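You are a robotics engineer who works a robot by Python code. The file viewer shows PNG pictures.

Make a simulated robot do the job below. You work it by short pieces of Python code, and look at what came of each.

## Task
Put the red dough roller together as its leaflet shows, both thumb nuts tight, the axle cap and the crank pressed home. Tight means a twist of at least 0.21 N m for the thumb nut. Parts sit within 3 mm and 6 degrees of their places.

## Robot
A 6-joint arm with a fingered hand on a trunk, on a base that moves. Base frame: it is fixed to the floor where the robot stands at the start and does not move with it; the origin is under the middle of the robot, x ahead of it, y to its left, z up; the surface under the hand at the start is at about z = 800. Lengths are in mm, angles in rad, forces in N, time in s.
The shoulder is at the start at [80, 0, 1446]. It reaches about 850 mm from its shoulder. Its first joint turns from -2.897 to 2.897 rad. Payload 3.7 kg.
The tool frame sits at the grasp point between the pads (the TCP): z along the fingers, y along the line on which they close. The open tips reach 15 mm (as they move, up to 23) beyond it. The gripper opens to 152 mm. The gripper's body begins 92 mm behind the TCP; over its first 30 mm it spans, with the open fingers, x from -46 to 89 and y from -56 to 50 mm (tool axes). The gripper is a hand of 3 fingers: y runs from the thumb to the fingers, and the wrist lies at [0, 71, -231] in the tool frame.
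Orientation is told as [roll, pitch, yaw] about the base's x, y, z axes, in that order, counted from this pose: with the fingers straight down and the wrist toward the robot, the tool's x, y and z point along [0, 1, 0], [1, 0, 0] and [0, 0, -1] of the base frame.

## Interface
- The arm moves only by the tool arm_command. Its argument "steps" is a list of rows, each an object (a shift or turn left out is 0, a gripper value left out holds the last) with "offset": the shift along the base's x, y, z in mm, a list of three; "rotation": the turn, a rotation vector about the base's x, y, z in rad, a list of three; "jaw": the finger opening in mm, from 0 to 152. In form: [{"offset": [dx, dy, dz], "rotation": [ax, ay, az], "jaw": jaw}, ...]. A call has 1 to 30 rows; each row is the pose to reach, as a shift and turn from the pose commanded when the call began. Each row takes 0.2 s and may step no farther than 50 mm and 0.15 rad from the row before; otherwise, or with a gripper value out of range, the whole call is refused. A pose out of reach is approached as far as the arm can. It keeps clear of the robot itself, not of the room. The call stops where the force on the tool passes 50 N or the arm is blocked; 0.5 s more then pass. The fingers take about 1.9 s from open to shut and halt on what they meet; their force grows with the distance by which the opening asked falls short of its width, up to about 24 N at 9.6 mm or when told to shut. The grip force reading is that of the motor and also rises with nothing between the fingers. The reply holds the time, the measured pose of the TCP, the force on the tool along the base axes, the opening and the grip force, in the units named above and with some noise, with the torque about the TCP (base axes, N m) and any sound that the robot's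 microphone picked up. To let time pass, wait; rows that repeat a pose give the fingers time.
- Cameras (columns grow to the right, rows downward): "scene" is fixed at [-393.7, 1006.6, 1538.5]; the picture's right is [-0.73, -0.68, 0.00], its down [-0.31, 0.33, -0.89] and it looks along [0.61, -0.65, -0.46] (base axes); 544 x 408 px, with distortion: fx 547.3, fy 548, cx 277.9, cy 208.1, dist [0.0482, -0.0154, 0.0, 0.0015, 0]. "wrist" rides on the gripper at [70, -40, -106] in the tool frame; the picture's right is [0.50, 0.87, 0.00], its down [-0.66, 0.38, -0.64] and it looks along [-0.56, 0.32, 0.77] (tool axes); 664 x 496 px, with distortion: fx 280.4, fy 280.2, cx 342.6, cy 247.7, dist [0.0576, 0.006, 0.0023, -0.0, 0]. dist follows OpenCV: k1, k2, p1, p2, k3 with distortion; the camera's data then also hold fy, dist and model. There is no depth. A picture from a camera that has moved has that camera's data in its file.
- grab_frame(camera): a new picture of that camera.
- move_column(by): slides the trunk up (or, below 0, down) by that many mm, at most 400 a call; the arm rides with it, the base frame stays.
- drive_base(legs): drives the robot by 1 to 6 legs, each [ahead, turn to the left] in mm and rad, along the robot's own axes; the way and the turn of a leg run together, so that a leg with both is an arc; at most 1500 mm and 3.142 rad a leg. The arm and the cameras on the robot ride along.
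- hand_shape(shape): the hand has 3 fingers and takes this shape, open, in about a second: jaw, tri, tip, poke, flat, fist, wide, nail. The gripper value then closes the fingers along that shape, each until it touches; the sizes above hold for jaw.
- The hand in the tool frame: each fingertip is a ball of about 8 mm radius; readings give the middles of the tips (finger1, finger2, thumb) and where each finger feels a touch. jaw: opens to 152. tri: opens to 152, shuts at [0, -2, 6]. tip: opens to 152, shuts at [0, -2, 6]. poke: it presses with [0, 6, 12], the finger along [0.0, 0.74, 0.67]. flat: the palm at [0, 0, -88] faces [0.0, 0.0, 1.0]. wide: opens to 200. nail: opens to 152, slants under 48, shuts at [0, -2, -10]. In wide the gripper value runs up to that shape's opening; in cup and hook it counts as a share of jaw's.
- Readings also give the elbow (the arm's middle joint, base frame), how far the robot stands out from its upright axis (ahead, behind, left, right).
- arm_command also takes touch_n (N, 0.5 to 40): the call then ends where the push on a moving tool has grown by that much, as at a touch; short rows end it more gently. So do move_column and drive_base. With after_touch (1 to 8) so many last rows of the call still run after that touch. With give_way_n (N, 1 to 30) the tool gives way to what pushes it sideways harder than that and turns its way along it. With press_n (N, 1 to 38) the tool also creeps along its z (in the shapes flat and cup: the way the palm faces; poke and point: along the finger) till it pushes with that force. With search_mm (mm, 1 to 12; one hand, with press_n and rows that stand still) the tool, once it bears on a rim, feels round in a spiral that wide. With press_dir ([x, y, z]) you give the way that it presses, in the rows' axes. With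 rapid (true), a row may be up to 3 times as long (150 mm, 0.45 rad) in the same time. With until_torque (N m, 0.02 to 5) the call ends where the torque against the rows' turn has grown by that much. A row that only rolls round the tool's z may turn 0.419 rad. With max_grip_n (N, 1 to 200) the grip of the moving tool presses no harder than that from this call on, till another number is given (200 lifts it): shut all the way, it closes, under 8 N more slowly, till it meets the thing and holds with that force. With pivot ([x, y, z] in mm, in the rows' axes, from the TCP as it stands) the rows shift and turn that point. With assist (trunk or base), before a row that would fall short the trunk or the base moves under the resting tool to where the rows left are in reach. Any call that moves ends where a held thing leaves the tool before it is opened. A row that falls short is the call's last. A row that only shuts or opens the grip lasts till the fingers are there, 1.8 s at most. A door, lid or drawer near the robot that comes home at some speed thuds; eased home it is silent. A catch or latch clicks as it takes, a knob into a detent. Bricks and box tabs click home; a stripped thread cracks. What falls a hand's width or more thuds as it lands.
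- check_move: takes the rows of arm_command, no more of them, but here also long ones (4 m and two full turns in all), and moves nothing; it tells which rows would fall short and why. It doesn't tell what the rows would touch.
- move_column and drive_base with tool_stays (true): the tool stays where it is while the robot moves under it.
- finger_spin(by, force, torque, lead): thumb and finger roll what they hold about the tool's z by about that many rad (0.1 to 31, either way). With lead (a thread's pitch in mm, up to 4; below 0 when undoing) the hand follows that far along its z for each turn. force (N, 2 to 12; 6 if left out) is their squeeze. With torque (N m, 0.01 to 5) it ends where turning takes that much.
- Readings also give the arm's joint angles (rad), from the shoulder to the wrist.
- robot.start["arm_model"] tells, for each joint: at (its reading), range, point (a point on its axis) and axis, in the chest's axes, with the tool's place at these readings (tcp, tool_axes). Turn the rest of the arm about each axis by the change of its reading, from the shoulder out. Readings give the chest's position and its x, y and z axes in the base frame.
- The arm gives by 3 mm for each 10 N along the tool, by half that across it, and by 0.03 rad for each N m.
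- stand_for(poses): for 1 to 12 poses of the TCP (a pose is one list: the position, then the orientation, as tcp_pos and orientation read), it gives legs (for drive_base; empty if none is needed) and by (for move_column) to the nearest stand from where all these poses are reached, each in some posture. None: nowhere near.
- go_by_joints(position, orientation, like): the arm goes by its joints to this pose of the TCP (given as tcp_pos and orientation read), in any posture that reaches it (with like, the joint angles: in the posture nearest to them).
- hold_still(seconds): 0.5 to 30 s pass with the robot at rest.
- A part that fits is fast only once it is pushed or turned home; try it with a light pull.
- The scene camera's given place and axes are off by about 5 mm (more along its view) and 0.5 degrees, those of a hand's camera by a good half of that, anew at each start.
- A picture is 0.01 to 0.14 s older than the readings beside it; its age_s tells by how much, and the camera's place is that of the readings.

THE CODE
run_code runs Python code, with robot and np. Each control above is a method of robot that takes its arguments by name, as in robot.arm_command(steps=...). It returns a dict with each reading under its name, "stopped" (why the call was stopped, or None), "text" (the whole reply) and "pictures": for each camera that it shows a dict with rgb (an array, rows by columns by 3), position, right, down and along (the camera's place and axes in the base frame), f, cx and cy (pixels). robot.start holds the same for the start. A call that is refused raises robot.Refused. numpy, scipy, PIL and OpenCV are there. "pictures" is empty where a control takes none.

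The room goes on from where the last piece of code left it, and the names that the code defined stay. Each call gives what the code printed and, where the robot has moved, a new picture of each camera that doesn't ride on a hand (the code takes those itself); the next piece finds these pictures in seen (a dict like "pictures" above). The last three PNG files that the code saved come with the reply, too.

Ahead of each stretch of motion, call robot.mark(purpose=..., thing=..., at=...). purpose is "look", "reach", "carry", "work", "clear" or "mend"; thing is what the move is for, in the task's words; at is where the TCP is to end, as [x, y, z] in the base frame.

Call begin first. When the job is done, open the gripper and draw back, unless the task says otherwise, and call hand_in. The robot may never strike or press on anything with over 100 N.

Request:
begin()

```text
The code runs in /workdir/runs/start0.
time_s: 0.0
tcp_pos: [532.6, -73.9, 922.9]
orientation: [0.0, -0.001, -0.001]
contact_force: [0.2, -0.1, 0.1]
wrist_torque: [-0.03, -0.01, 0.02]
gripper_width: 152.0
grip_force: 0.0
shape: jaw
fingertips: [[73.2, 41.7, 6.5], [-72.6, 41.6, 5.9], [0.1, -83.8, 5.7]]
joint angles: [0.14, 0.869, 0.0, 0.449, -0.099, -2.011, -0.15]
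elbow: [359.2, -40.4, 1253.8]
trunk travel left (down, up): [-806.0, 34.0]
robot x, y, heading: [0.5, -1.1, -0.002]
stands out: [658.0, 268.0, 304.0, 304.0]
chest position: [0.3, -0.5, 1445.9]
chest axes: [[1.0, 0.0, 0.0], [0.0, 1.0, 0.0], [0.0, 0.0, 1.0]]
at 0 s; pictures: scene
```

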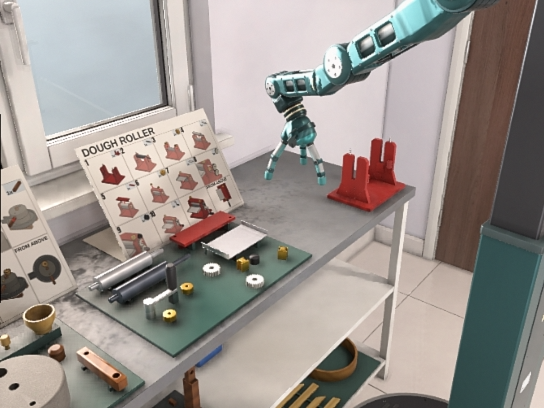

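```python
import numpy as np, cv2, json
from PIL import Image
print(robot.start.keys())
print(robot.start['arm_model'])
r=robot.grab_frame(camera='wrist'); print(r.keys()); 
p=r['pictures']['wrist']; print({k:v for k,v in p.items() if k!='rgb'})
Image.fromarray(p['rgb']).resize((1328,992),Image.LANCZOS).save('w0.png')
r=robot.grab_frame(camera='scene'); s=r['pictures']['scene']; print({k:v for k,v in s.items() if k!='rgb'})
Image.fromarray(s['rgb']).resize((1632,1224),Image.LANCZOS).save('s0.png')
```

```text
dict_keys(['stopped', 'text', 'time_s', 'tcp_pos', 'orientation', 'contact_force', 'wrist_torque', 'gripper_width', 'grip_force', 'shape', 'fingertips', 'joint angles', 'elbow', 'trunk travel left (down, up)', 'robot x, y, heading', 'stands out', 'chest position', 'chest axes', 'pictures', 'arm_model'])
{'at': [0.1398, 0.86952, 0.0, 0.44907, -0.09913, -2.0101, -0.14957], 'range': [[-2.86234, 2.86234], [-1.15192, 2.16421], [0.0, 0.0], [0.03491, 2.56563], [-2.86234, 2.86234], [-2.00713, 0.95993], [-3.00197, 3.00197]], 'point': [[79.9, 0.0, 98.3], [79.9, 0.0, 0.1], [157.4, -10.9, -66.0], [360.6, -39.4, -193.4], [432.2, -49.5, -248.2], [602.8, -73.5, -292.6], [557.8, -73.5, -346.2]], 'axis': [[0.0, 0.0, -1.0], [-0.1393, -0.9902, 0.0], [0.0, 0.0, 0.0], [-0.1393, -0.9902, 0.0], [0.9589, -0.1349, -0.2495], [-0.1142, -0.9888, 0.0959], [-0.6428, -0.0001, -0.7661]], 'slides': [False, False, False, False, False, False, False], 'tcp': [532.1, -73.6, -523.2], 'tool_axes': [[0.0, 1.0, -0.0001], [1.0, 0.0, 0.0], [0.0, -0.0001, -1.0]]}
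dict_keys(['stopped', 'text', 'taken', 'pictures'])
{'position': array([ 493.5,   -3.4, 1029.6]), 'right': array([ 0.8661,  0.4998, -0.0016]), 'down': array([ 0.383 , -0.6617,  0.6446]), 'along': array([ 0.3211, -0.559 , -0.7645]), 'f': 280.4, 'cx': 342.6, 'cy': 247.7, 'fy': 280.2, 'dist': array([ 0.0576,  0.006 ,  0.0023, -0.    ,  0.    ]), 'model': 'radial', 'age_s': 0.034}
{'position': array([-393.7, 1006.6, 1538.5]), 'right': array([-0.7332, -0.68  ,  0.    ]), 'down': array([-0.3096,  0.3338, -0.8904]), 'along': array([ 0.6055, -0.6528, -0.4552]), 'f': 547.3, 'cx': 277.9, 'cy': 208.1, 'fy': 548.0, 'dist': array([ 0.0482, -0.0154,  0.    ,  0.0015,  0.    ]), 'model': 'radial', 'age_s': 0.085}
at 0 s; pictures: w0.png, s0.png
```

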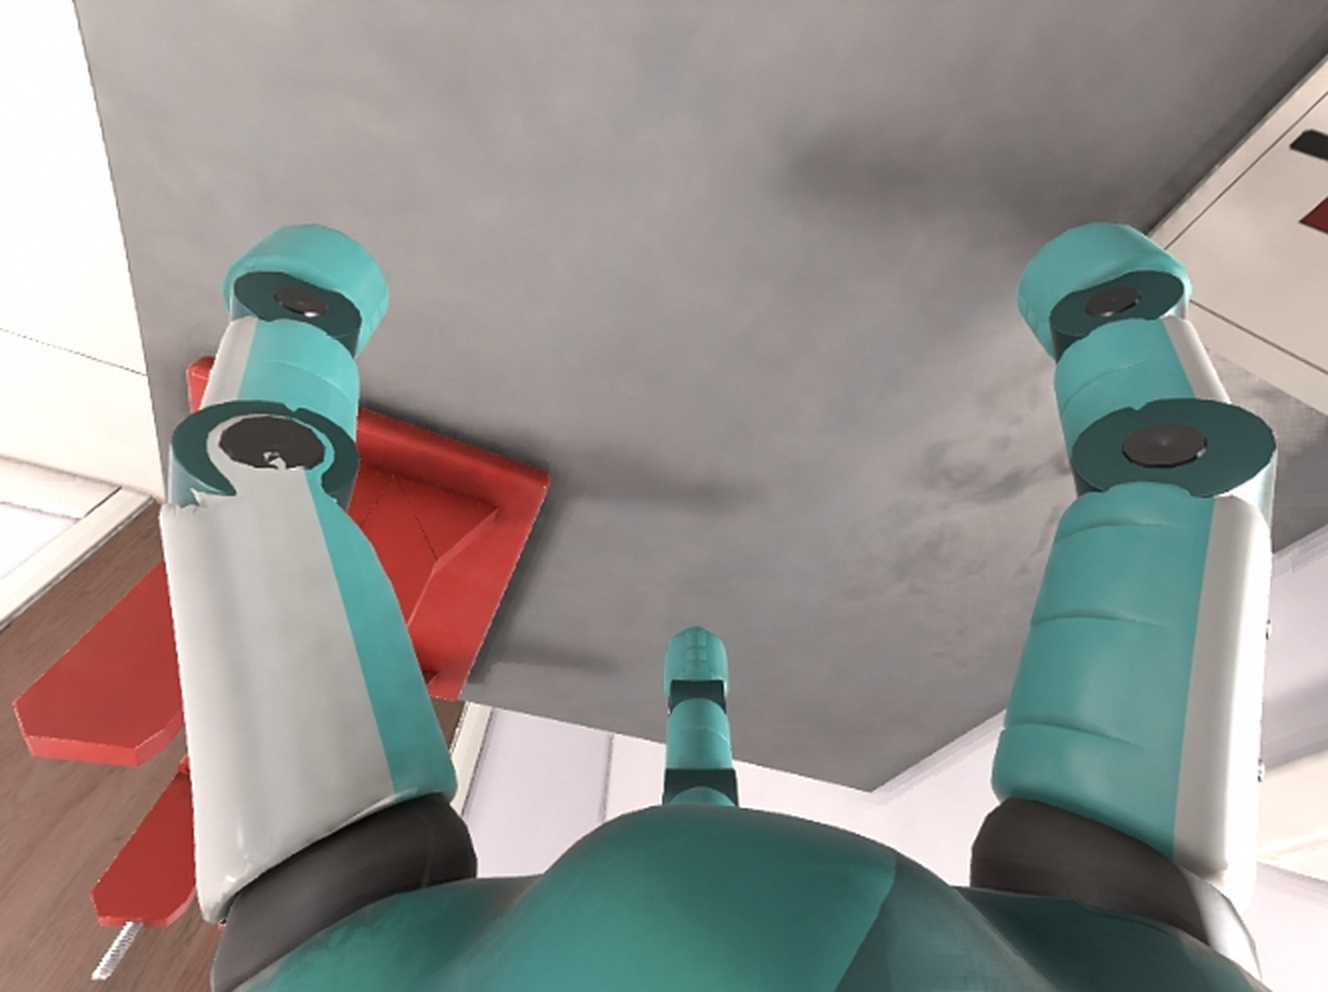

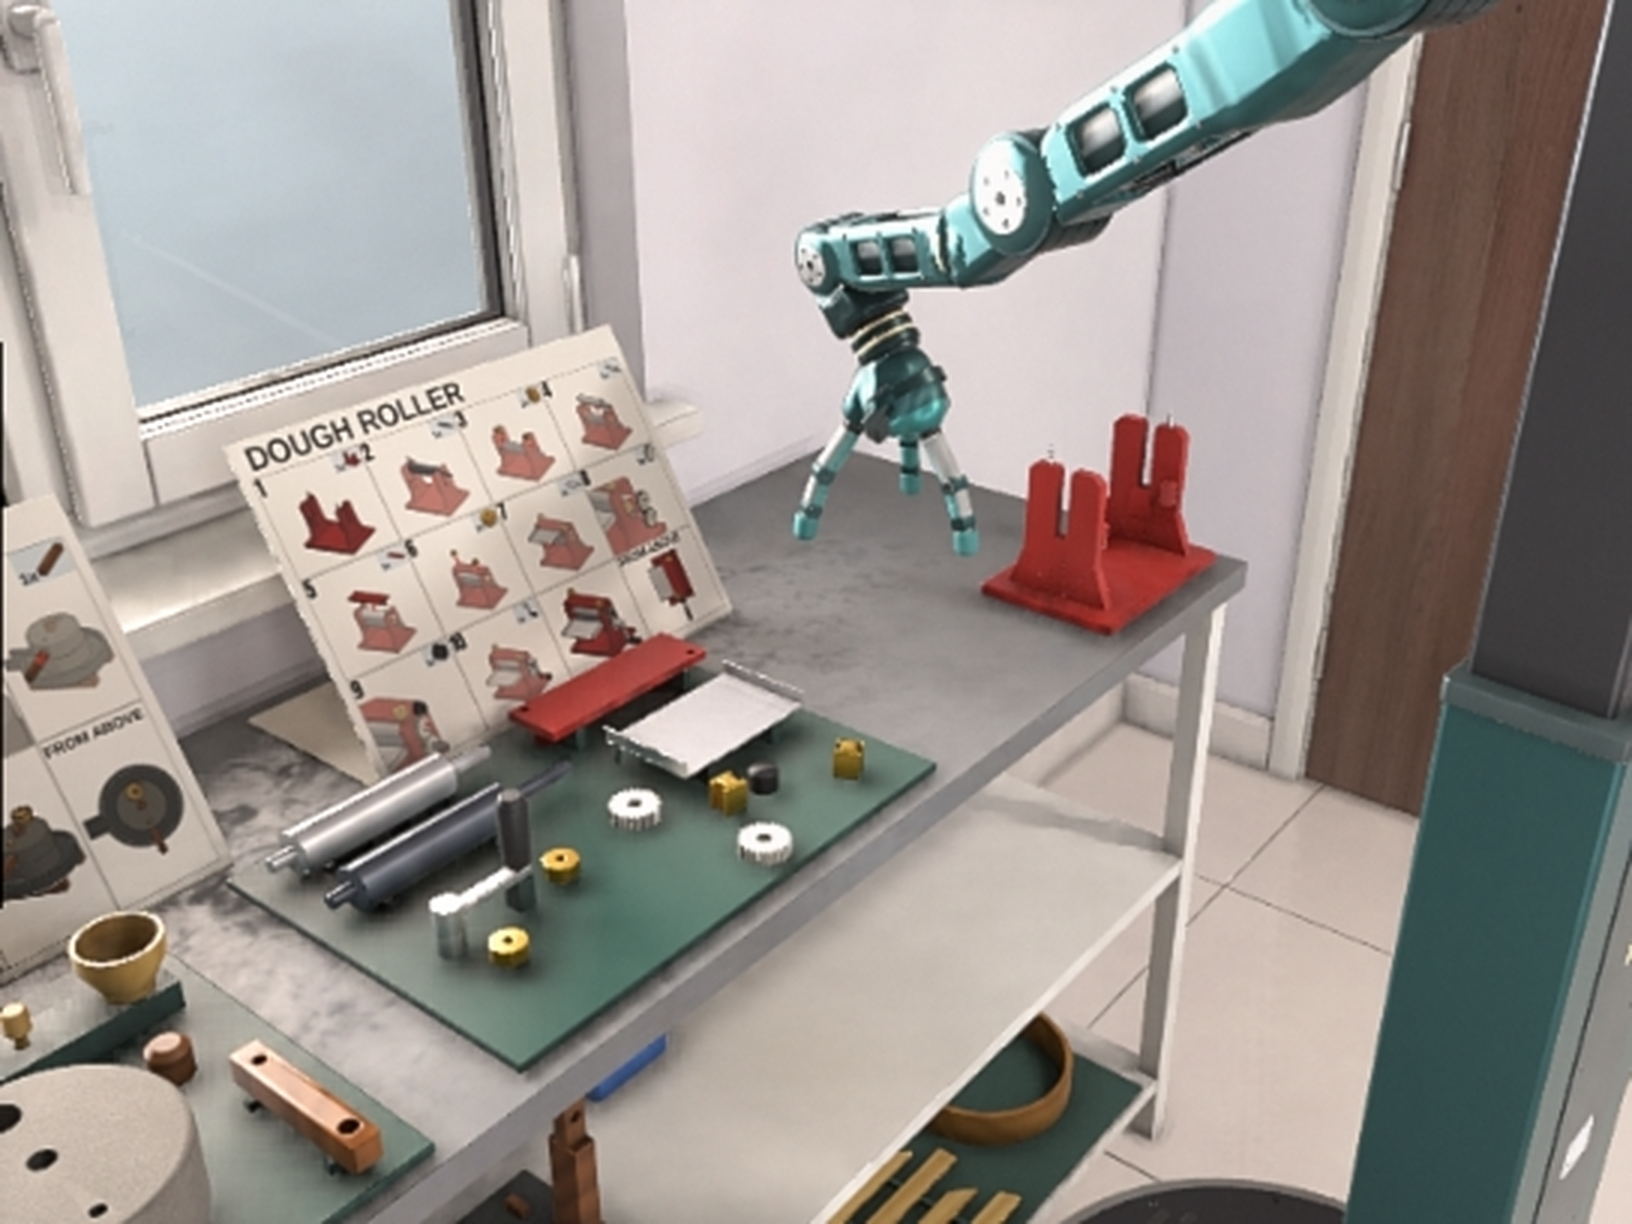

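```python
from scipy.spatial.transform import Rotation as Rot
def grab(cam='wrist',n=1):
    ps=[robot.grab_frame(camera=cam)['pictures'][cam] for i in range(n)]
    p=dict(ps[-1]); p['rgb']=np.mean([q['rgb'].astype(np.float32) for q in ps],0).round().astype(np.uint8)
    for k in ['position','right','down','along']:
        p[k]=np.mean([np.array(q[k],float) for q in ps],0)
    return p
def K(p): return np.array([[p['f'],0,p['cx']],[0,p.get('fy',p['f']),p['cy']],[0,0,1.]])
def Rc(p):
    M=np.array([p['right'],p['down'],p['along']],float)
    u,_,vt=np.linalg.svd(M); return u@vt
def ray(p,u,v):
    x=cv2.undistortPointsIter(np.array([[[u,v]]],float),K(p),np.array(p['dist'],float),None,None,(cv2.TERM_CRITERIA_COUNT|cv2.TERM_CRITERIA_EPS,50,1e-9))[0,0]
    d=Rc(p).T@np.array([x[0],x[1],1.]); return d/np.linalg.norm(d)
def onz(p,u,v,z):
    d=ray(p,u,v); o=np.array(p['position'],float); return o+d*(z-o[2])/d[2]
def proj(p,P):
    P=np.atleast_2d(np.array(P,float)); Q=(P-p['position'])@Rc(p).T
    uv,_=cv2.projectPoints(Q,np.zeros(3),np.zeros(3),K(p),np.array(p['dist'],float)); return uv[:,0,:]
def tri(obs):
    A=np.zeros((3,3));b=np.zeros(3)
    for p,u,v in obs:
        d=ray(p,u,v);M=np.eye(3)-np.outer(d,d);A+=M;b+=M@p['position']
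    X=np.linalg.solve(A,b)
    return X,[np.round(proj(p,X)[0]-[u,v],1) for p,u,v in obs]
def crop(p,x0,y0,x1,y1,s,name,grid=0):
    im=p['rgb'] if isinstance(p,dict) else p
    c=cv2.resize(im[y0:y1,x0:x1],None,fx=s,fy=s,interpolation=cv2.INTER_CUBIC)
    if grid:
        c=c.copy()
        for x in range((x0//grid+1)*grid,x1,grid):
            X=int((x-x0+.5)*s); cv2.line(c,(X,0),(X,8),(255,255,0),1); cv2.putText(c,str(x),(X-12,20),0,0.4,(0,0,255),1)
        for y in range((y0//grid+1)*grid,y1,grid):
            Y=int((y-y0+.5)*s); cv2.line(c,(0,Y),(8,Y),(255,255,0),1); cv2.putText(c,str(y),(10,Y+4),0,0.4,(0,0,255),1)
    Image.fromarray(c).save(name)
np.set_printoptions(precision=2,suppress=True,linewidth=160)
S0=grab('scene',12); W0=grab('wrist',6)
crop(S0,70,100,250,270,8,'a.png',20)
crop(S0,70,200,320,365,6,'b.png',20)
crop(S0,315,125,425,220,12,'c.png',10)
for n,(u,v) in dict(matFL=(521,1068),matFR=(935,768),matBL=(228,882),leafBL=(378,775),leafBR=(733,612),fr1=(1108,632),fr2=(980,590),fr3=(1216,556),tabR=(1247,565),tabB=(822,450)).items():
    print(n,onz(S0,u/3-1/3,v/3-1/3,800))
```

```text
matFL [310.89 544.86 800.  ]
matFR [346.78  83.77 800.  ]
matBL [635.36 569.62 800.  ]
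leafBL [681.94 408.86 800.  ]
leafBR [683.33  -4.47 800.  ]
fr1 [ 382.75 -223.69  800.  ]
fr2 [ 533.04 -212.77  800.  ]
fr3 [ 399.62 -450.14  800.  ]
tabR [ 363.57 -452.36  800.  ]
tabB [ 926.46 -393.42  800.  ]
at 0 s; pictures: a.png, b.png, c.png
```

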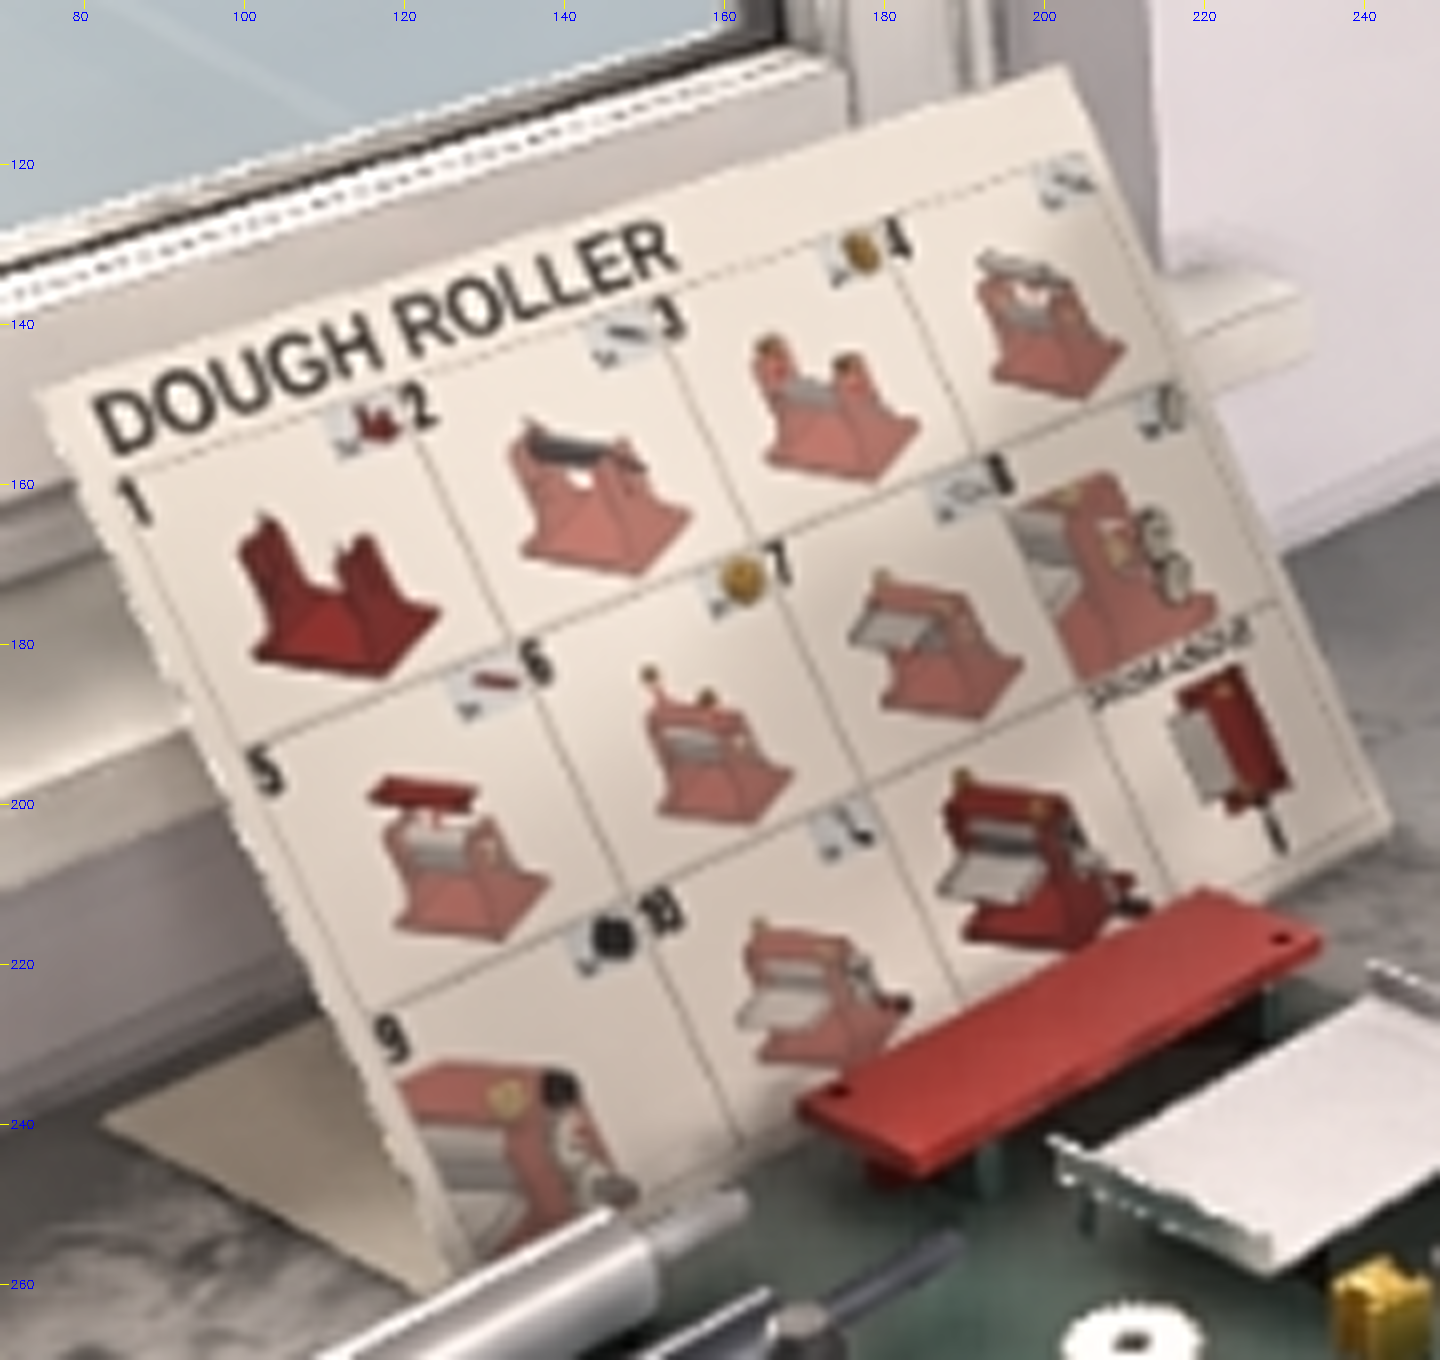

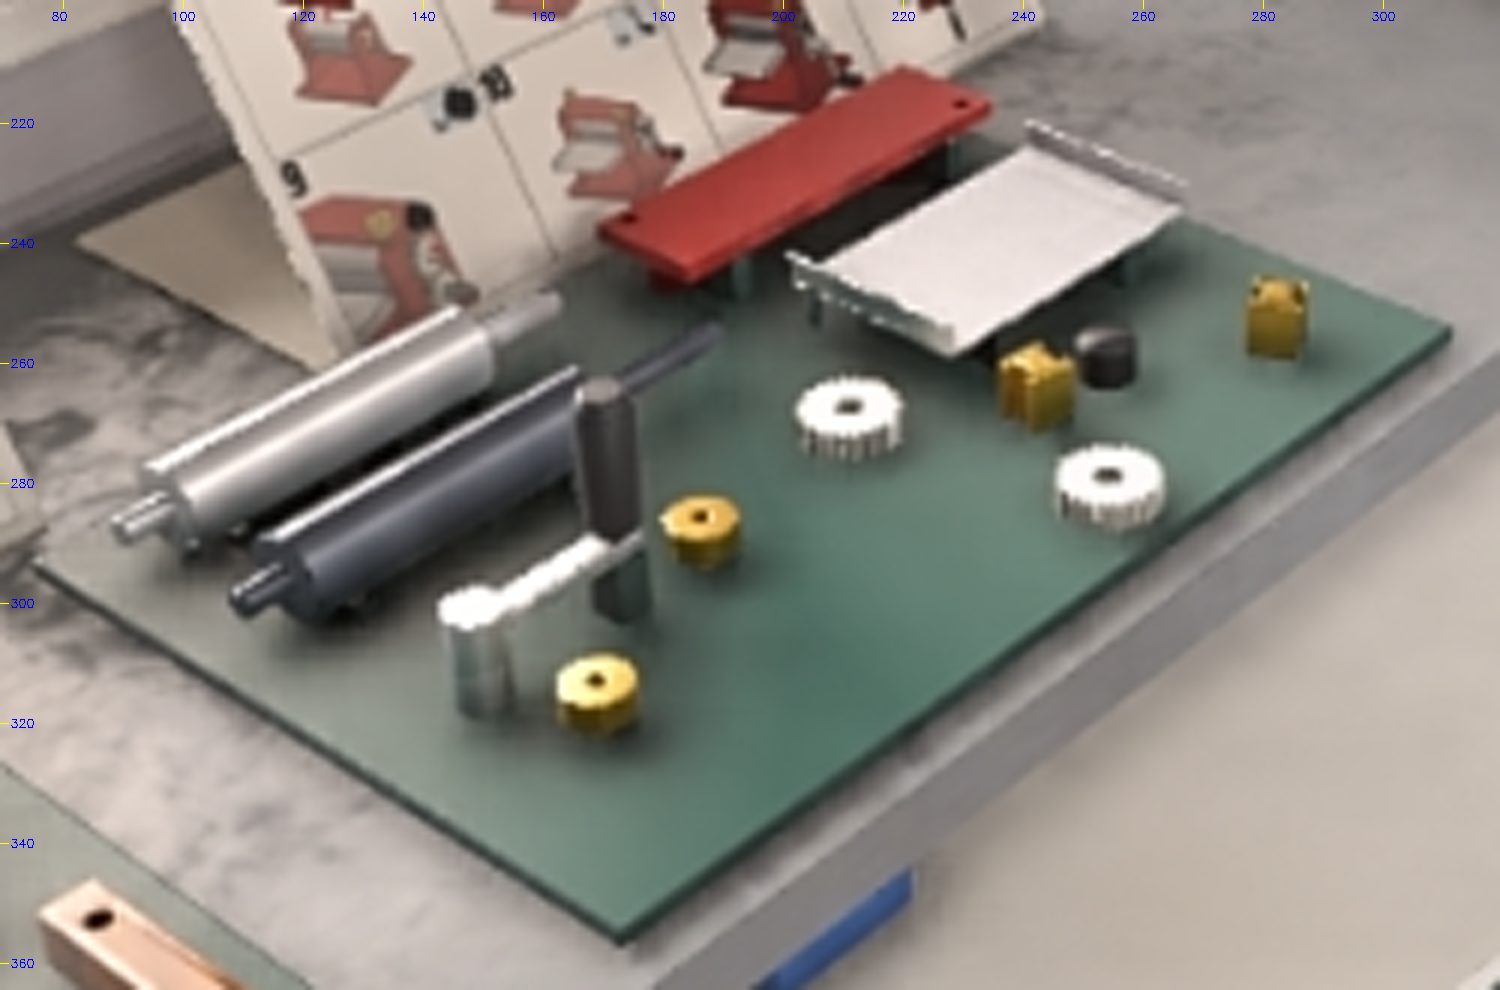

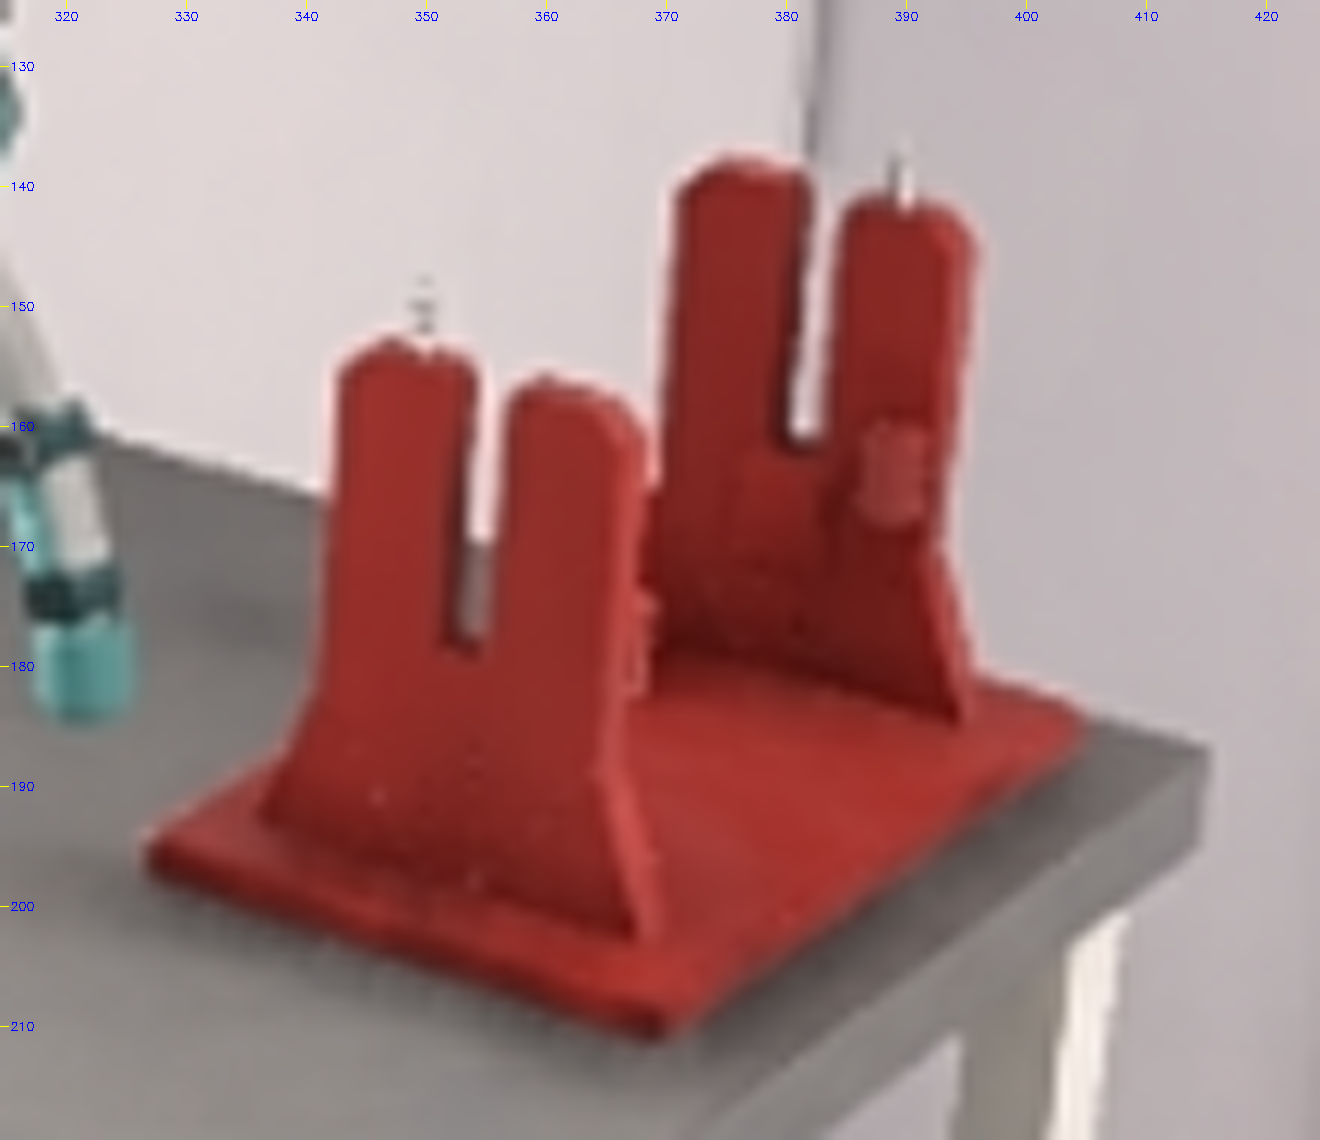

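```python
def bp(x,y): return (70+x/6-.5,200+y/6-.5)
for n,(x,y,z) in dict(dark_short=(245,600,828),dark_long=(715,335,828),sil_short=(122,528,828),sil_long=(555,300,828),crank_hub=(470,605,835),crank_top=(607,392,890),nut1=(700,517,817),nut2=(597,680,817),gear1=(850,407,814),gear2=(1108,475,814),blk1=(1037,362,825),blk2=(1277,292,825),cap=(1106,342,820),cov1=(630,217,830),cov2=(961,104,830),tray1=(950,352,825),tray2=(1182,210,825),tray3=(1030,145,825)).items():
    print(n,onz(S0,*bp(x,y),z))
AM=robot.start['arm_model']
J=[0,1,3,4,5,6]
q0=np.array(AM['at']); PT=np.array(AM['point']); AX=np.array(AM['axis'],float); RG=np.array(AM['range'])
for j in J: AX[j]/=np.linalg.norm(AX[j])
T0=np.array(AM['tcp']); R0=np.array(AM['tool_axes']).T
RD=np.array([[0,1,0],[1,0,0],[0,0,-1.]])
def Rof(o): return Rot.from_euler('xyz',o).as_matrix()@RD
def Oof(R): return Rot.from_matrix(R@RD.T).as_euler('xyz')
def fk(q,allp=False):
    R=np.eye(3);t=np.zeros(3);pts=[];axs=[]
    for j in J:
        pts.append(R@PT[j]+t); axs.append(R@AX[j])
        Rj=Rot.from_rotvec(AX[j]*(q[j]-q0[j])).as_matrix()
        t=R@(PT[j]-Rj@PT[j])+t; R=R@Rj
    if allp: return R@T0+t,R@R0,np.array(pts),np.array(axs)
    return R@T0+t,R@R0
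def ik(P,R,chest,head,qi,it=100,lim=True):
    Rz=Rot.from_euler('z',head).as_matrix()
    Pl=Rz.T@(np.array(P,float)-chest); Rl=Rz.T@R
    q=np.array(qi,float).copy()
    for i in range(it):
        p,r,pts,axs=fk(q,True)
        e=np.r_[(Pl-p)/300,Rot.from_matrix(Rl@r.T).as_rotvec()]
        if np.linalg.norm(e)<1e-4: break
        Jm=np.r_[np.cross(axs,p-pts).T/300,axs.T]
        dq=Jm.T@np.linalg.solve(Jm@Jm.T+1e-3*np.eye(6),e)
        m=np.abs(dq).max()
        if m>0.3: dq*=0.3/m
        q[J]+=dq
        if lim: q=np.clip(q,RG[:,0],RG[:,1])
    return q,np.linalg.norm(e[:3])*300,np.linalg.norm(e[3:])
print(np.linalg.norm(PT[3]-PT[1]),np.linalg.norm(PT[5]-PT[3]))
for qe in [0.035,0.2,0.449,1.0,2.0,2.56]:
    q=q0.copy();q[3]=qe; p,r,pts,axs=fk(q,True); print(qe,np.linalg.norm(pts[4]-pts[1]))
print(robot.start['text'])
```

```text
dark_short [522.53 547.05 828.  ]
dark_long [539.06 320.94 828.  ]
sil_short [594.49 553.51 828.  ]
sil_long [608.96 348.52 828.  ]
crank_hub [452.59 499.69 835.  ]
crank_top [455.9  431.56 890.  ]
nut1 [456.24 395.87 817.  ]
nut2 [405.32 482.15 817.  ]
gear1 [475.35 305.07 814.  ]
gear2 [365.94 268.65 814.  ]
blk1 [431.82 242.98 825.  ]
blk2 [397.43 137.31 825.  ]
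cap [427.82 207.89 820.  ]
cov1 [638.4  287.15 830.  ]
cov2 [610.24 119.78 830.  ]
tray1 [463.07 261.7  825.  ]
tray2 [474.1  114.84 825.  ]
tray3 [565.36 119.12 825.  ]
343.201252911466 263.9399363491625
0.035 604.148323436501
0.2 607.04777281552
0.449 603.7405393862781
1.0 564.0850210773272
2.0 390.58546846629235
2.56 251.90147147929483
time_s: 0.0
tcp_pos: [532.6, -73.9, 922.9]
orientation: [0.0, -0.001, -0.001]
contact_force: [0.2, -0.1, 0.1]
wrist_torque: [-0.03, -0.01, 0.02]
gripper_width: 152.0
grip_force: 0.0
shape: jaw
fingertips: [[73.2, 41.7, 6.5], [-72.6, 41.6, 5.9], [0.1, -83.8, 5.7]]
joint angles: [0.14, 0.869, 0.0, 0.449, -0.099, -2.011, -0.15]
elbow: [359.2, -40.4, 1253.8]
trunk travel left (down, up): [-806.0, 34.0]
robot x, y, heading: [0.5, -1.1, -0.002]
stands out: [658.0, 268.0, 304.0, 304.0]
chest position: [0.3, -0.5, 1445.9]
chest axes: [[1.0, 0.0, 0.0], [0.0, 1.0, 0.0], [0.0, 0.0, 1.0]]
at 0 s; pictures: none, as the robot has not moved
```

```python
from scipy.optimize import least_squares
ap=lambda x,y:(70+x/8-.5,100+y/8-.5)
px=np.array([ap(35,390),ap(1060,65),ap(1392,830),ap(440,1290)])
def leaf(v):
    x,y,a,t,w,h=v
    e=np.array([np.sin(a),-np.cos(a),0]); u=np.array([np.cos(a)*np.sin(t),np.sin(a)*np.sin(t),np.cos(t)])
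    B=np.array([x,y,800.]); return np.array([B+u*h,B+u*h+e*w,B+e*w,B])
s=least_squares(lambda v:((proj(S0,leaf(v))-px)*np.array([1,1,1,.2])[:,None]).ravel(),[680,400,0.07,0.4,410,300]); print(s.x,s.fun); LEAF=leaf(s.x); print(LEAF)
ST={k:v for k,v in robot.start.items()}
def upd(r):
    for k,v in r.items():
        if k not in('pictures',): ST[k]=v
    return r
def cur(): return np.array(ST['tcp_pos'],float),Rof(ST['orientation'])
def Ry(yaw,pitch=0,az=0):
    # hand down with yaw (deg); fingers then swung by pitch (deg) toward azimuth az (deg)
    a=np.radians(az); ax=np.array([np.sin(a),-np.cos(a),0])
    return Rot.from_rotvec(ax*np.radians(pitch)).as_matrix()@Rot.from_euler('z',yaw,degrees=True).as_matrix()@RD
def path(wps,P0=None,R0_=None,v=45,w=0.135,ease=True,blend=40):
    """wps: list of (P,R[,jaw]); returns list of (P,R,jaw) rows with rounded corners"""
    if P0 is None: P0,R0_=cur()
    Ps=[np.array(P0,float)];Rs=[R0_];Js=[None]
    for wp in wps:
        Ps.append(np.array(wp[0],float));Rs.append(wp[1] if wp[1] is not None else Rs[-1]);Js.append(wp[2] if len(wp)>2 else None)
    L=[max(np.linalg.norm(Ps[i+1]-Ps[i])/v,np.linalg.norm(Rot.from_matrix(Rs[i+1]@Rs[i].T).as_rotvec())/w,1e-3) for i in range(len(Ps)-1)]
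    C=np.r_[0,np.cumsum(L)];tot=C[-1]
    def at(s):
        i=min(max(np.searchsorted(C,s,side='left')-1,0),len(L)-1);f=np.clip((s-C[i])/L[i],0,1)
        return Ps[i]+f*(Ps[i+1]-Ps[i]),Rot.from_rotvec(f*Rot.from_matrix(Rs[i+1]@Rs[i].T).as_rotvec()).as_matrix()@Rs[i],Js[i+1]
    n=int(np.ceil(tot))
    if ease and tot>1.2:
        n=int(np.ceil(tot+1.0)); wt=np.ones(n); wt[0]=.55; wt[-1]=.45
    else: wt=np.ones(max(n,1))
    ss=np.cumsum(wt)/wt.sum()*tot
    return [at(s) for s in ss]
def torows(pl,P0=None,R0_=None):
    if P0 is None: P0,R0_=cur()
    rows=[]
    for P,R,j in pl:
        d={'offset':[float(x) for x in P-P0],'rotation':[float(x) for x in Rot.from_matrix(R@R0_.T).as_rotvec()]}
        if j is not None: d['jaw']=float(j)
        rows.append(d)
    return rows
def sim(pl,dz=0,q=None,chest=None,head=None,verbose=True):
    q=np.array(ST['joint angles'] if q is None else q,float)
    chest=np.array(ST['chest position'] if chest is None else chest,float)+[0,0,dz]
    head=ST['robot x, y, heading'][2] if head is None else head
    Rz=Rot.from_euler('z',head).as_matrix(); out=[]
    for P,R,*_ in pl:
        q,ep,er=ik(P,R,chest,head,q); pts=fk(q,True)[2]@Rz.T+chest
        out.append((q.copy(),ep,er,pts[2],pts[4]))
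        if verbose: print(np.round(P),q[J],'err %.0f %.2f'%(ep,er),'elb',np.round(pts[2]),'wr',np.round(pts[4]))
    return out
def show(r):
    upd(r); print('t',r.get('time_s'),'stop',r.get('stopped'),'P',r.get('tcp_pos'),'O',r.get('orientation'),'F',r.get('contact_force'),'T',r.get('wrist_torque'),'w',r.get('gripper_width'),'g',r.get('grip_force'),'q',r.get('joint angles'),'chest',r.get('chest position'))
pl=path([([560,40,990],Ry(25,20)),([630,200,1000],Ry(60,35))])
sim(pl)
print(robot.check_move(steps=torows(pl))['text'])
```

```text
[657.34 418.96   0.07   0.52 425.75 306.28] [-0.13 -0.2   0.15  0.26 -0.14 -0.13  0.66  0.5 ]
[[ 809.78  429.75 1065.43]
 [ 839.84    5.06 1065.43]
 [ 687.41   -5.73  800.  ]
 [ 657.34  418.96  800.  ]]
[536. -60. 931.] [ 0.1   0.77  0.71 -0.12 -2.01 -0.18] err 29 0.12 elb [ 341.  -28. 1225.] wr [ 597.  -54. 1166.]
[542. -35. 946.] [ 0.04  0.68  0.98 -0.16 -2.01 -0.23] err 51 0.21 elb [ 321.  -10. 1202.] wr [ 584.  -20. 1188.]
[548. -10. 960.] [-0.03  0.62  1.15 -0.2  -2.01 -0.28] err 60 0.25 elb [ 307.    6. 1188.] wr [ 570.   13. 1207.]
[554.  15. 975.] [-0.09  0.58  1.29 -0.25 -2.01 -0.33] err 63 0.26 elb [ 296.   19. 1180.] wr [ 555.   43. 1223.]
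[560.  40. 990.] [-0.16  0.55  1.39 -0.29 -2.01 -0.38] err 60 0.25 elb [ 286.   32. 1173.] wr [ 540.   71. 1235.]
[573.  69. 992.] [-0.24  0.57  1.34 -0.35 -2.01 -0.4 ] err 42 0.18 elb [ 287.   49. 1177.] wr [ 539.  110. 1231.]
[586.  98. 994.] [-0.31  0.59  1.28 -0.42 -2.01 -0.41] err 23 0.10 elb [ 289.   67. 1182.] wr [ 537.  146. 1226.]
[598. 128. 995.] [-0.38  0.62  1.21 -0.48 -2.01 -0.43] err 3 0.01 elb [ 291.   84. 1189.] wr [ 534.  182. 1222.]
[611. 157. 997.] [-0.45  0.66  1.12 -0.54 -1.93 -0.44] err 0 0.00 elb [ 294.  102. 1198.] wr [ 531.  216. 1217.]
[624. 187. 999.] [-0.51  0.71  1.01 -0.6  -1.84 -0.44] err 0 0.00 elb [ 297.  120. 1209.] wr [ 528.  248. 1212.]
[ 630.  200. 1000.] [-0.53  0.73  0.95 -0.62 -1.79 -0.44] err 0 0.00 elb [ 299.  128. 1215.] wr [ 527.  261. 1209.]
would fall short: row 1, 2, 3, 4, 5, 6, 7, 8, 9, 10, 11 (row 1: joint 5 at its end (1 is at the shoulder); short by 15.0 mm and 0.052 rad; another posture of the arm reaches the last pose; with assist the robot looks for a place from which the rows are in reach)
fingertips at the last pose, as now bent (base frame): [[598.0, 273.0, 971.0], [702.0, 200.0, 1043.0], [599.0, 128.0, 971.0]]
at 0 s; pictures: scene
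```

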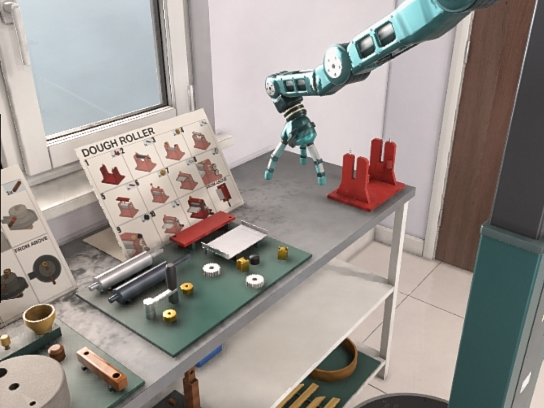

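```python
pl=path([([615,-20,955],Ry(15,22)),([655,205,1000],Ry(64,36,4))])
sim(pl)
print(robot.check_move(steps=torows(pl))['text'])
```

```text
[546. -65. 928.] [ 0.11  0.81  0.61 -0.11 -2.01 -0.17] err 10 0.04 elb [ 350.  -32. 1237.] wr [ 602.  -61. 1163.]
[570. -50. 937.] [ 0.07  0.76  0.77 -0.14 -2.01 -0.21] err 8 0.03 elb [ 340.  -20. 1222.] wr [ 599.  -38. 1177.]
[594. -34. 947.] [ 0.03  0.73  0.88 -0.16 -2.   -0.24] err 0 0.00 elb [ 333.   -9. 1214.] wr [ 595.  -18. 1187.]
[616. -17. 956.] [-0.01  0.7   0.95 -0.19 -1.94 -0.27] err 0 0.00 elb [ 328.    1. 1208.] wr [ 591.    3. 1195.]
[622.  18. 963.] [-0.1   0.69  1.   -0.25 -1.93 -0.31] err 0 0.00 elb [ 323.   22. 1205.] wr [ 586.   47. 1199.]
[628.  52. 969.] [-0.18  0.69  1.01 -0.32 -1.91 -0.34] err 0 0.00 elb [ 319.   43. 1204.] wr [ 579.   90. 1203.]
[634.  86. 976.] [-0.26  0.69  1.01 -0.39 -1.87 -0.37] err 0 0.00 elb [ 317.   63. 1206.] wr [ 572.  131. 1205.]
[640. 121. 983.] [-0.34  0.71  0.98 -0.46 -1.82 -0.4 ] err 0 0.00 elb [ 315.   83. 1210.] wr [ 564.  171. 1206.]
[646. 155. 990.] [-0.42  0.74  0.93 -0.53 -1.77 -0.43] err 0 0.00 elb [ 314.  102. 1217.] wr [ 556.  208. 1207.]
[652. 190. 997.] [-0.48  0.78  0.86 -0.6  -1.7  -0.45] err 0 0.00 elb [ 314.  122. 1227.] wr [ 548.  243. 1207.]
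[ 655.  205. 1000.] [-0.51  0.8   0.81 -0.63 -1.67 -0.46] err 0 0.00 elb [ 315.  130. 1232.] wr [ 544.  259. 1207.]
would fall short: row 1, 2 (row 1: joint 5 at its end (1 is at the shoulder); short by 8.0 mm and 0.035 rad; another posture of the arm reaches the last pose; with assist the robot looks for a place from which the rows are in reach)
fingertips at the last pose, as now bent (base frame): [[619.0, 276.0, 970.0], [726.0, 210.0, 1045.0], [629.0, 131.0, 970.0]]
at 0 s; pictures: scene
```

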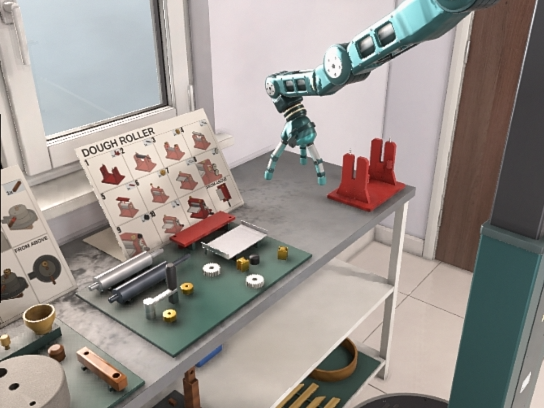

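```python
def run(pl,check=True,**kw):
    out=None
    for i in range(0,len(pl),30):
        rows=torows(pl[i:i+30])
        if check:
            t=robot.check_move(steps=rows)['text']
            if 'fall short' in t.split('\n')[0] and 'would fall short' in t: print('NOT RUN:',t); return None
        out=robot.arm_command(steps=rows,**kw); show(out)
        if out['stopped']: break
    return out
pl=path([([585,-50,928],Ry(6,12)),([620,-10,955],Ry(17,24)),([655,205,1000],Ry(64,36,4))])
print(robot.check_move(steps=torows(pl))['text'])
robot.mark(purpose='look',thing='leaflet',at=[655,205,1000])
r=run(pl)
if r:
    print(r['text'])
    L1=grab('wrist',8); Image.fromarray(L1['rgb'][::-1,::-1]).resize((1992,1488),Image.LANCZOS).save('w.png')
```

```text
every row is in reach
fingertips at the last pose, as now bent (base frame): [[619.0, 276.0, 970.0], [726.0, 210.0, 1045.0], [629.0, 131.0, 970.0]]
t 2.9 stop None P [654.1, 204.1, 1000.2] O [-0.566, -0.296, 1.205] F [-1.2, -0.1, 0.0] T [-0.02, 0.02, 0.02] w 152.0 g 0.1 q [-0.51, 0.791, 0.0, 0.826, -0.632, -1.67, -0.463] chest [0.2, -0.4, 1445.9]
time_s: 2.9
tcp_pos: [654.1, 204.1, 1000.2]
orientation: [-0.566, -0.296, 1.205]
contact_force: [-1.2, -0.1, 0.0]
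wrist_torque: [-0.02, 0.02, 0.02]
gripper_width: 152.0
grip_force: 0.1
shape: jaw
fingertips: [[73.2, 41.7, 6.5], [-72.6, 41.6, 5.9], [0.1, -83.8, 5.7]]
joint angles: [-0.51, 0.791, 0.0, 0.826, -0.632, -1.67, -0.463]
elbow: [315.1, 132.0, 1231.3]
joints allow a turn about the tool's z of: [3.665, -2.269]
trunk travel left (down, up): [-806.0, 34.0]
robot x, y, heading: [0.5, -1.1, -0.002]
stands out: [738.0, 268.0, 320.0, 304.0]
chest position: [0.2, -0.4, 1445.9]
chest axes: [[1.0, 0.0, 0.0], [0.0, 1.0, 0.0], [0.0, 0.0, 1.0]]
at 3 s; pictures: scene, w.png
```

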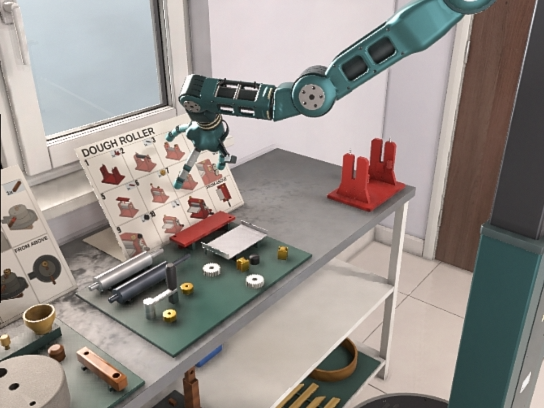

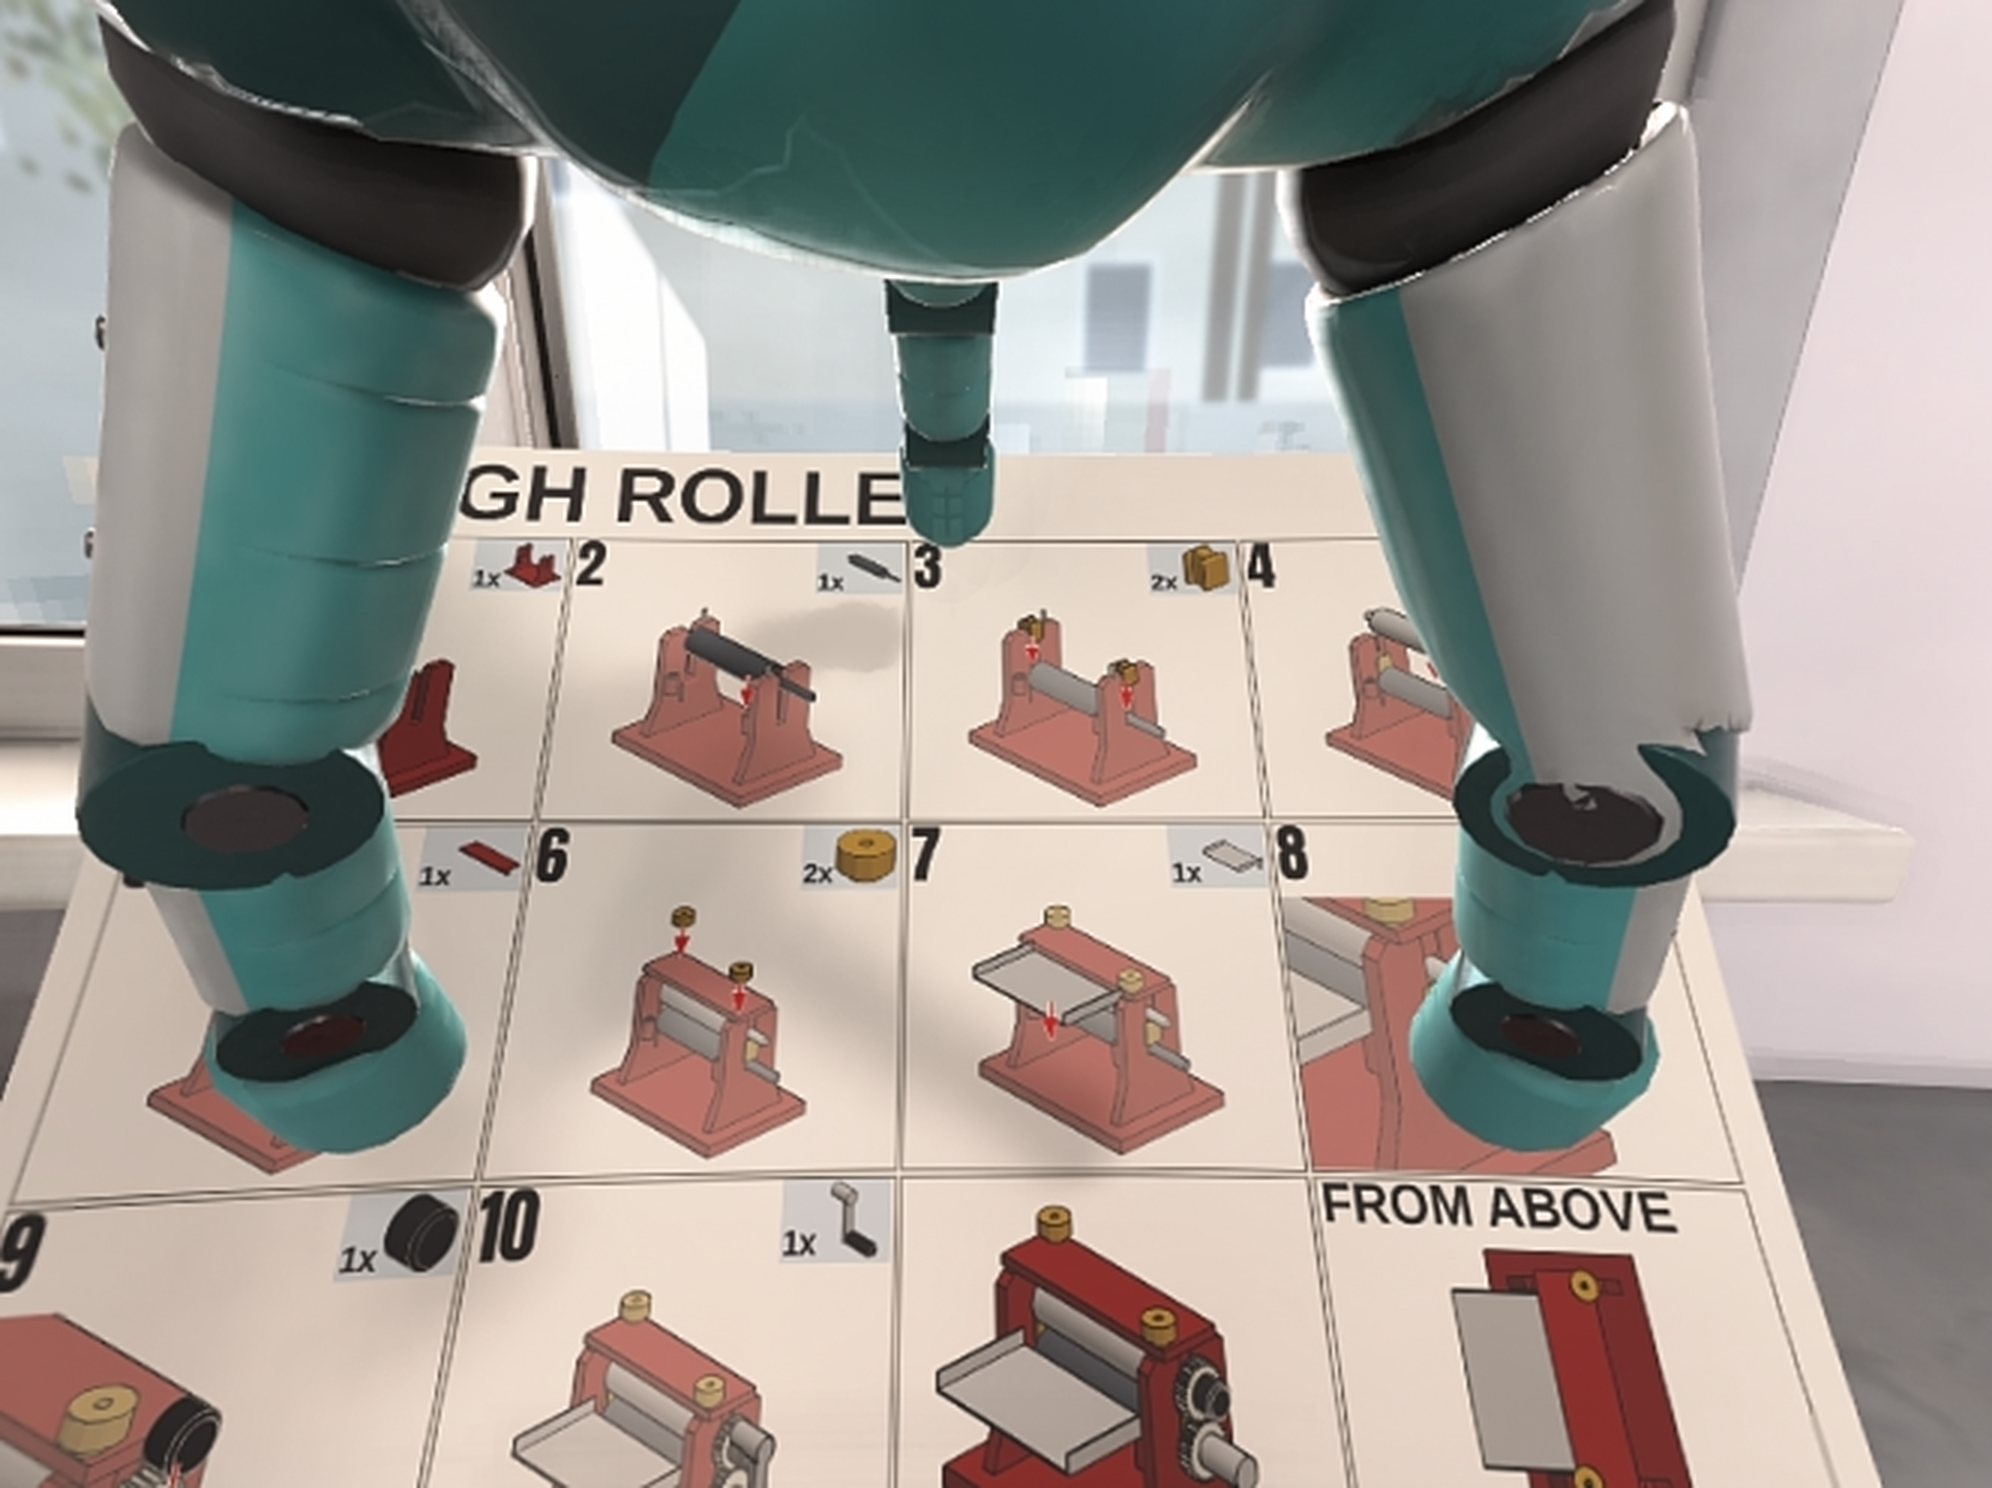

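```python
def warp(p,O,ex,ey,w,h,s,interp=cv2.INTER_CUBIC):
    u,v=np.meshgrid(np.arange(int(w*s))/s,np.arange(int(h*s))/s)
    P=np.array(O,float)+u[...,None]*np.array(ex,float)+v[...,None]*np.array(ey,float)
    Q=(P.reshape(-1,3)-p['position'])@Rc(p).T
    x=Q[:,0]/Q[:,2];y=Q[:,1]/Q[:,2];r2=x*x+y*y;k1,k2,p1,p2,k3=p['dist']
    f=1+k1*r2+k2*r2*r2+k3*r2**3
    U=(x*f+2*p1*x*y+p2*(r2+2*x*x))*p['f']+p['cx'];V=(y*f+p1*(r2+2*y*y)+2*p2*x*y)*p['fy']+p['cy']
    U[Q[:,2]<=0]=-1e3
    return cv2.remap(p['rgb'],U.reshape(u.shape).astype(np.float32),V.reshape(u.shape).astype(np.float32),interp)
lex=LEAF[1]-LEAF[0];lex/=np.linalg.norm(lex);ley=LEAF[3]-LEAF[0];ley/=np.linalg.norm(ley)
Image.fromarray(warp(L1,LEAF[0]+lex*100+ley*25,lex,ley,230,100,8)).save('a.png')
Image.fromarray(warp(L1,LEAF[0]+lex*100+ley*115,lex,ley,230,100,8)).save('b.png')
Image.fromarray(warp(L1,LEAF[0]+lex*180+ley*200,lex,ley,230,100,8)).save('c.png')
```

```text
at 3 s; pictures: a.png, b.png, c.png
```

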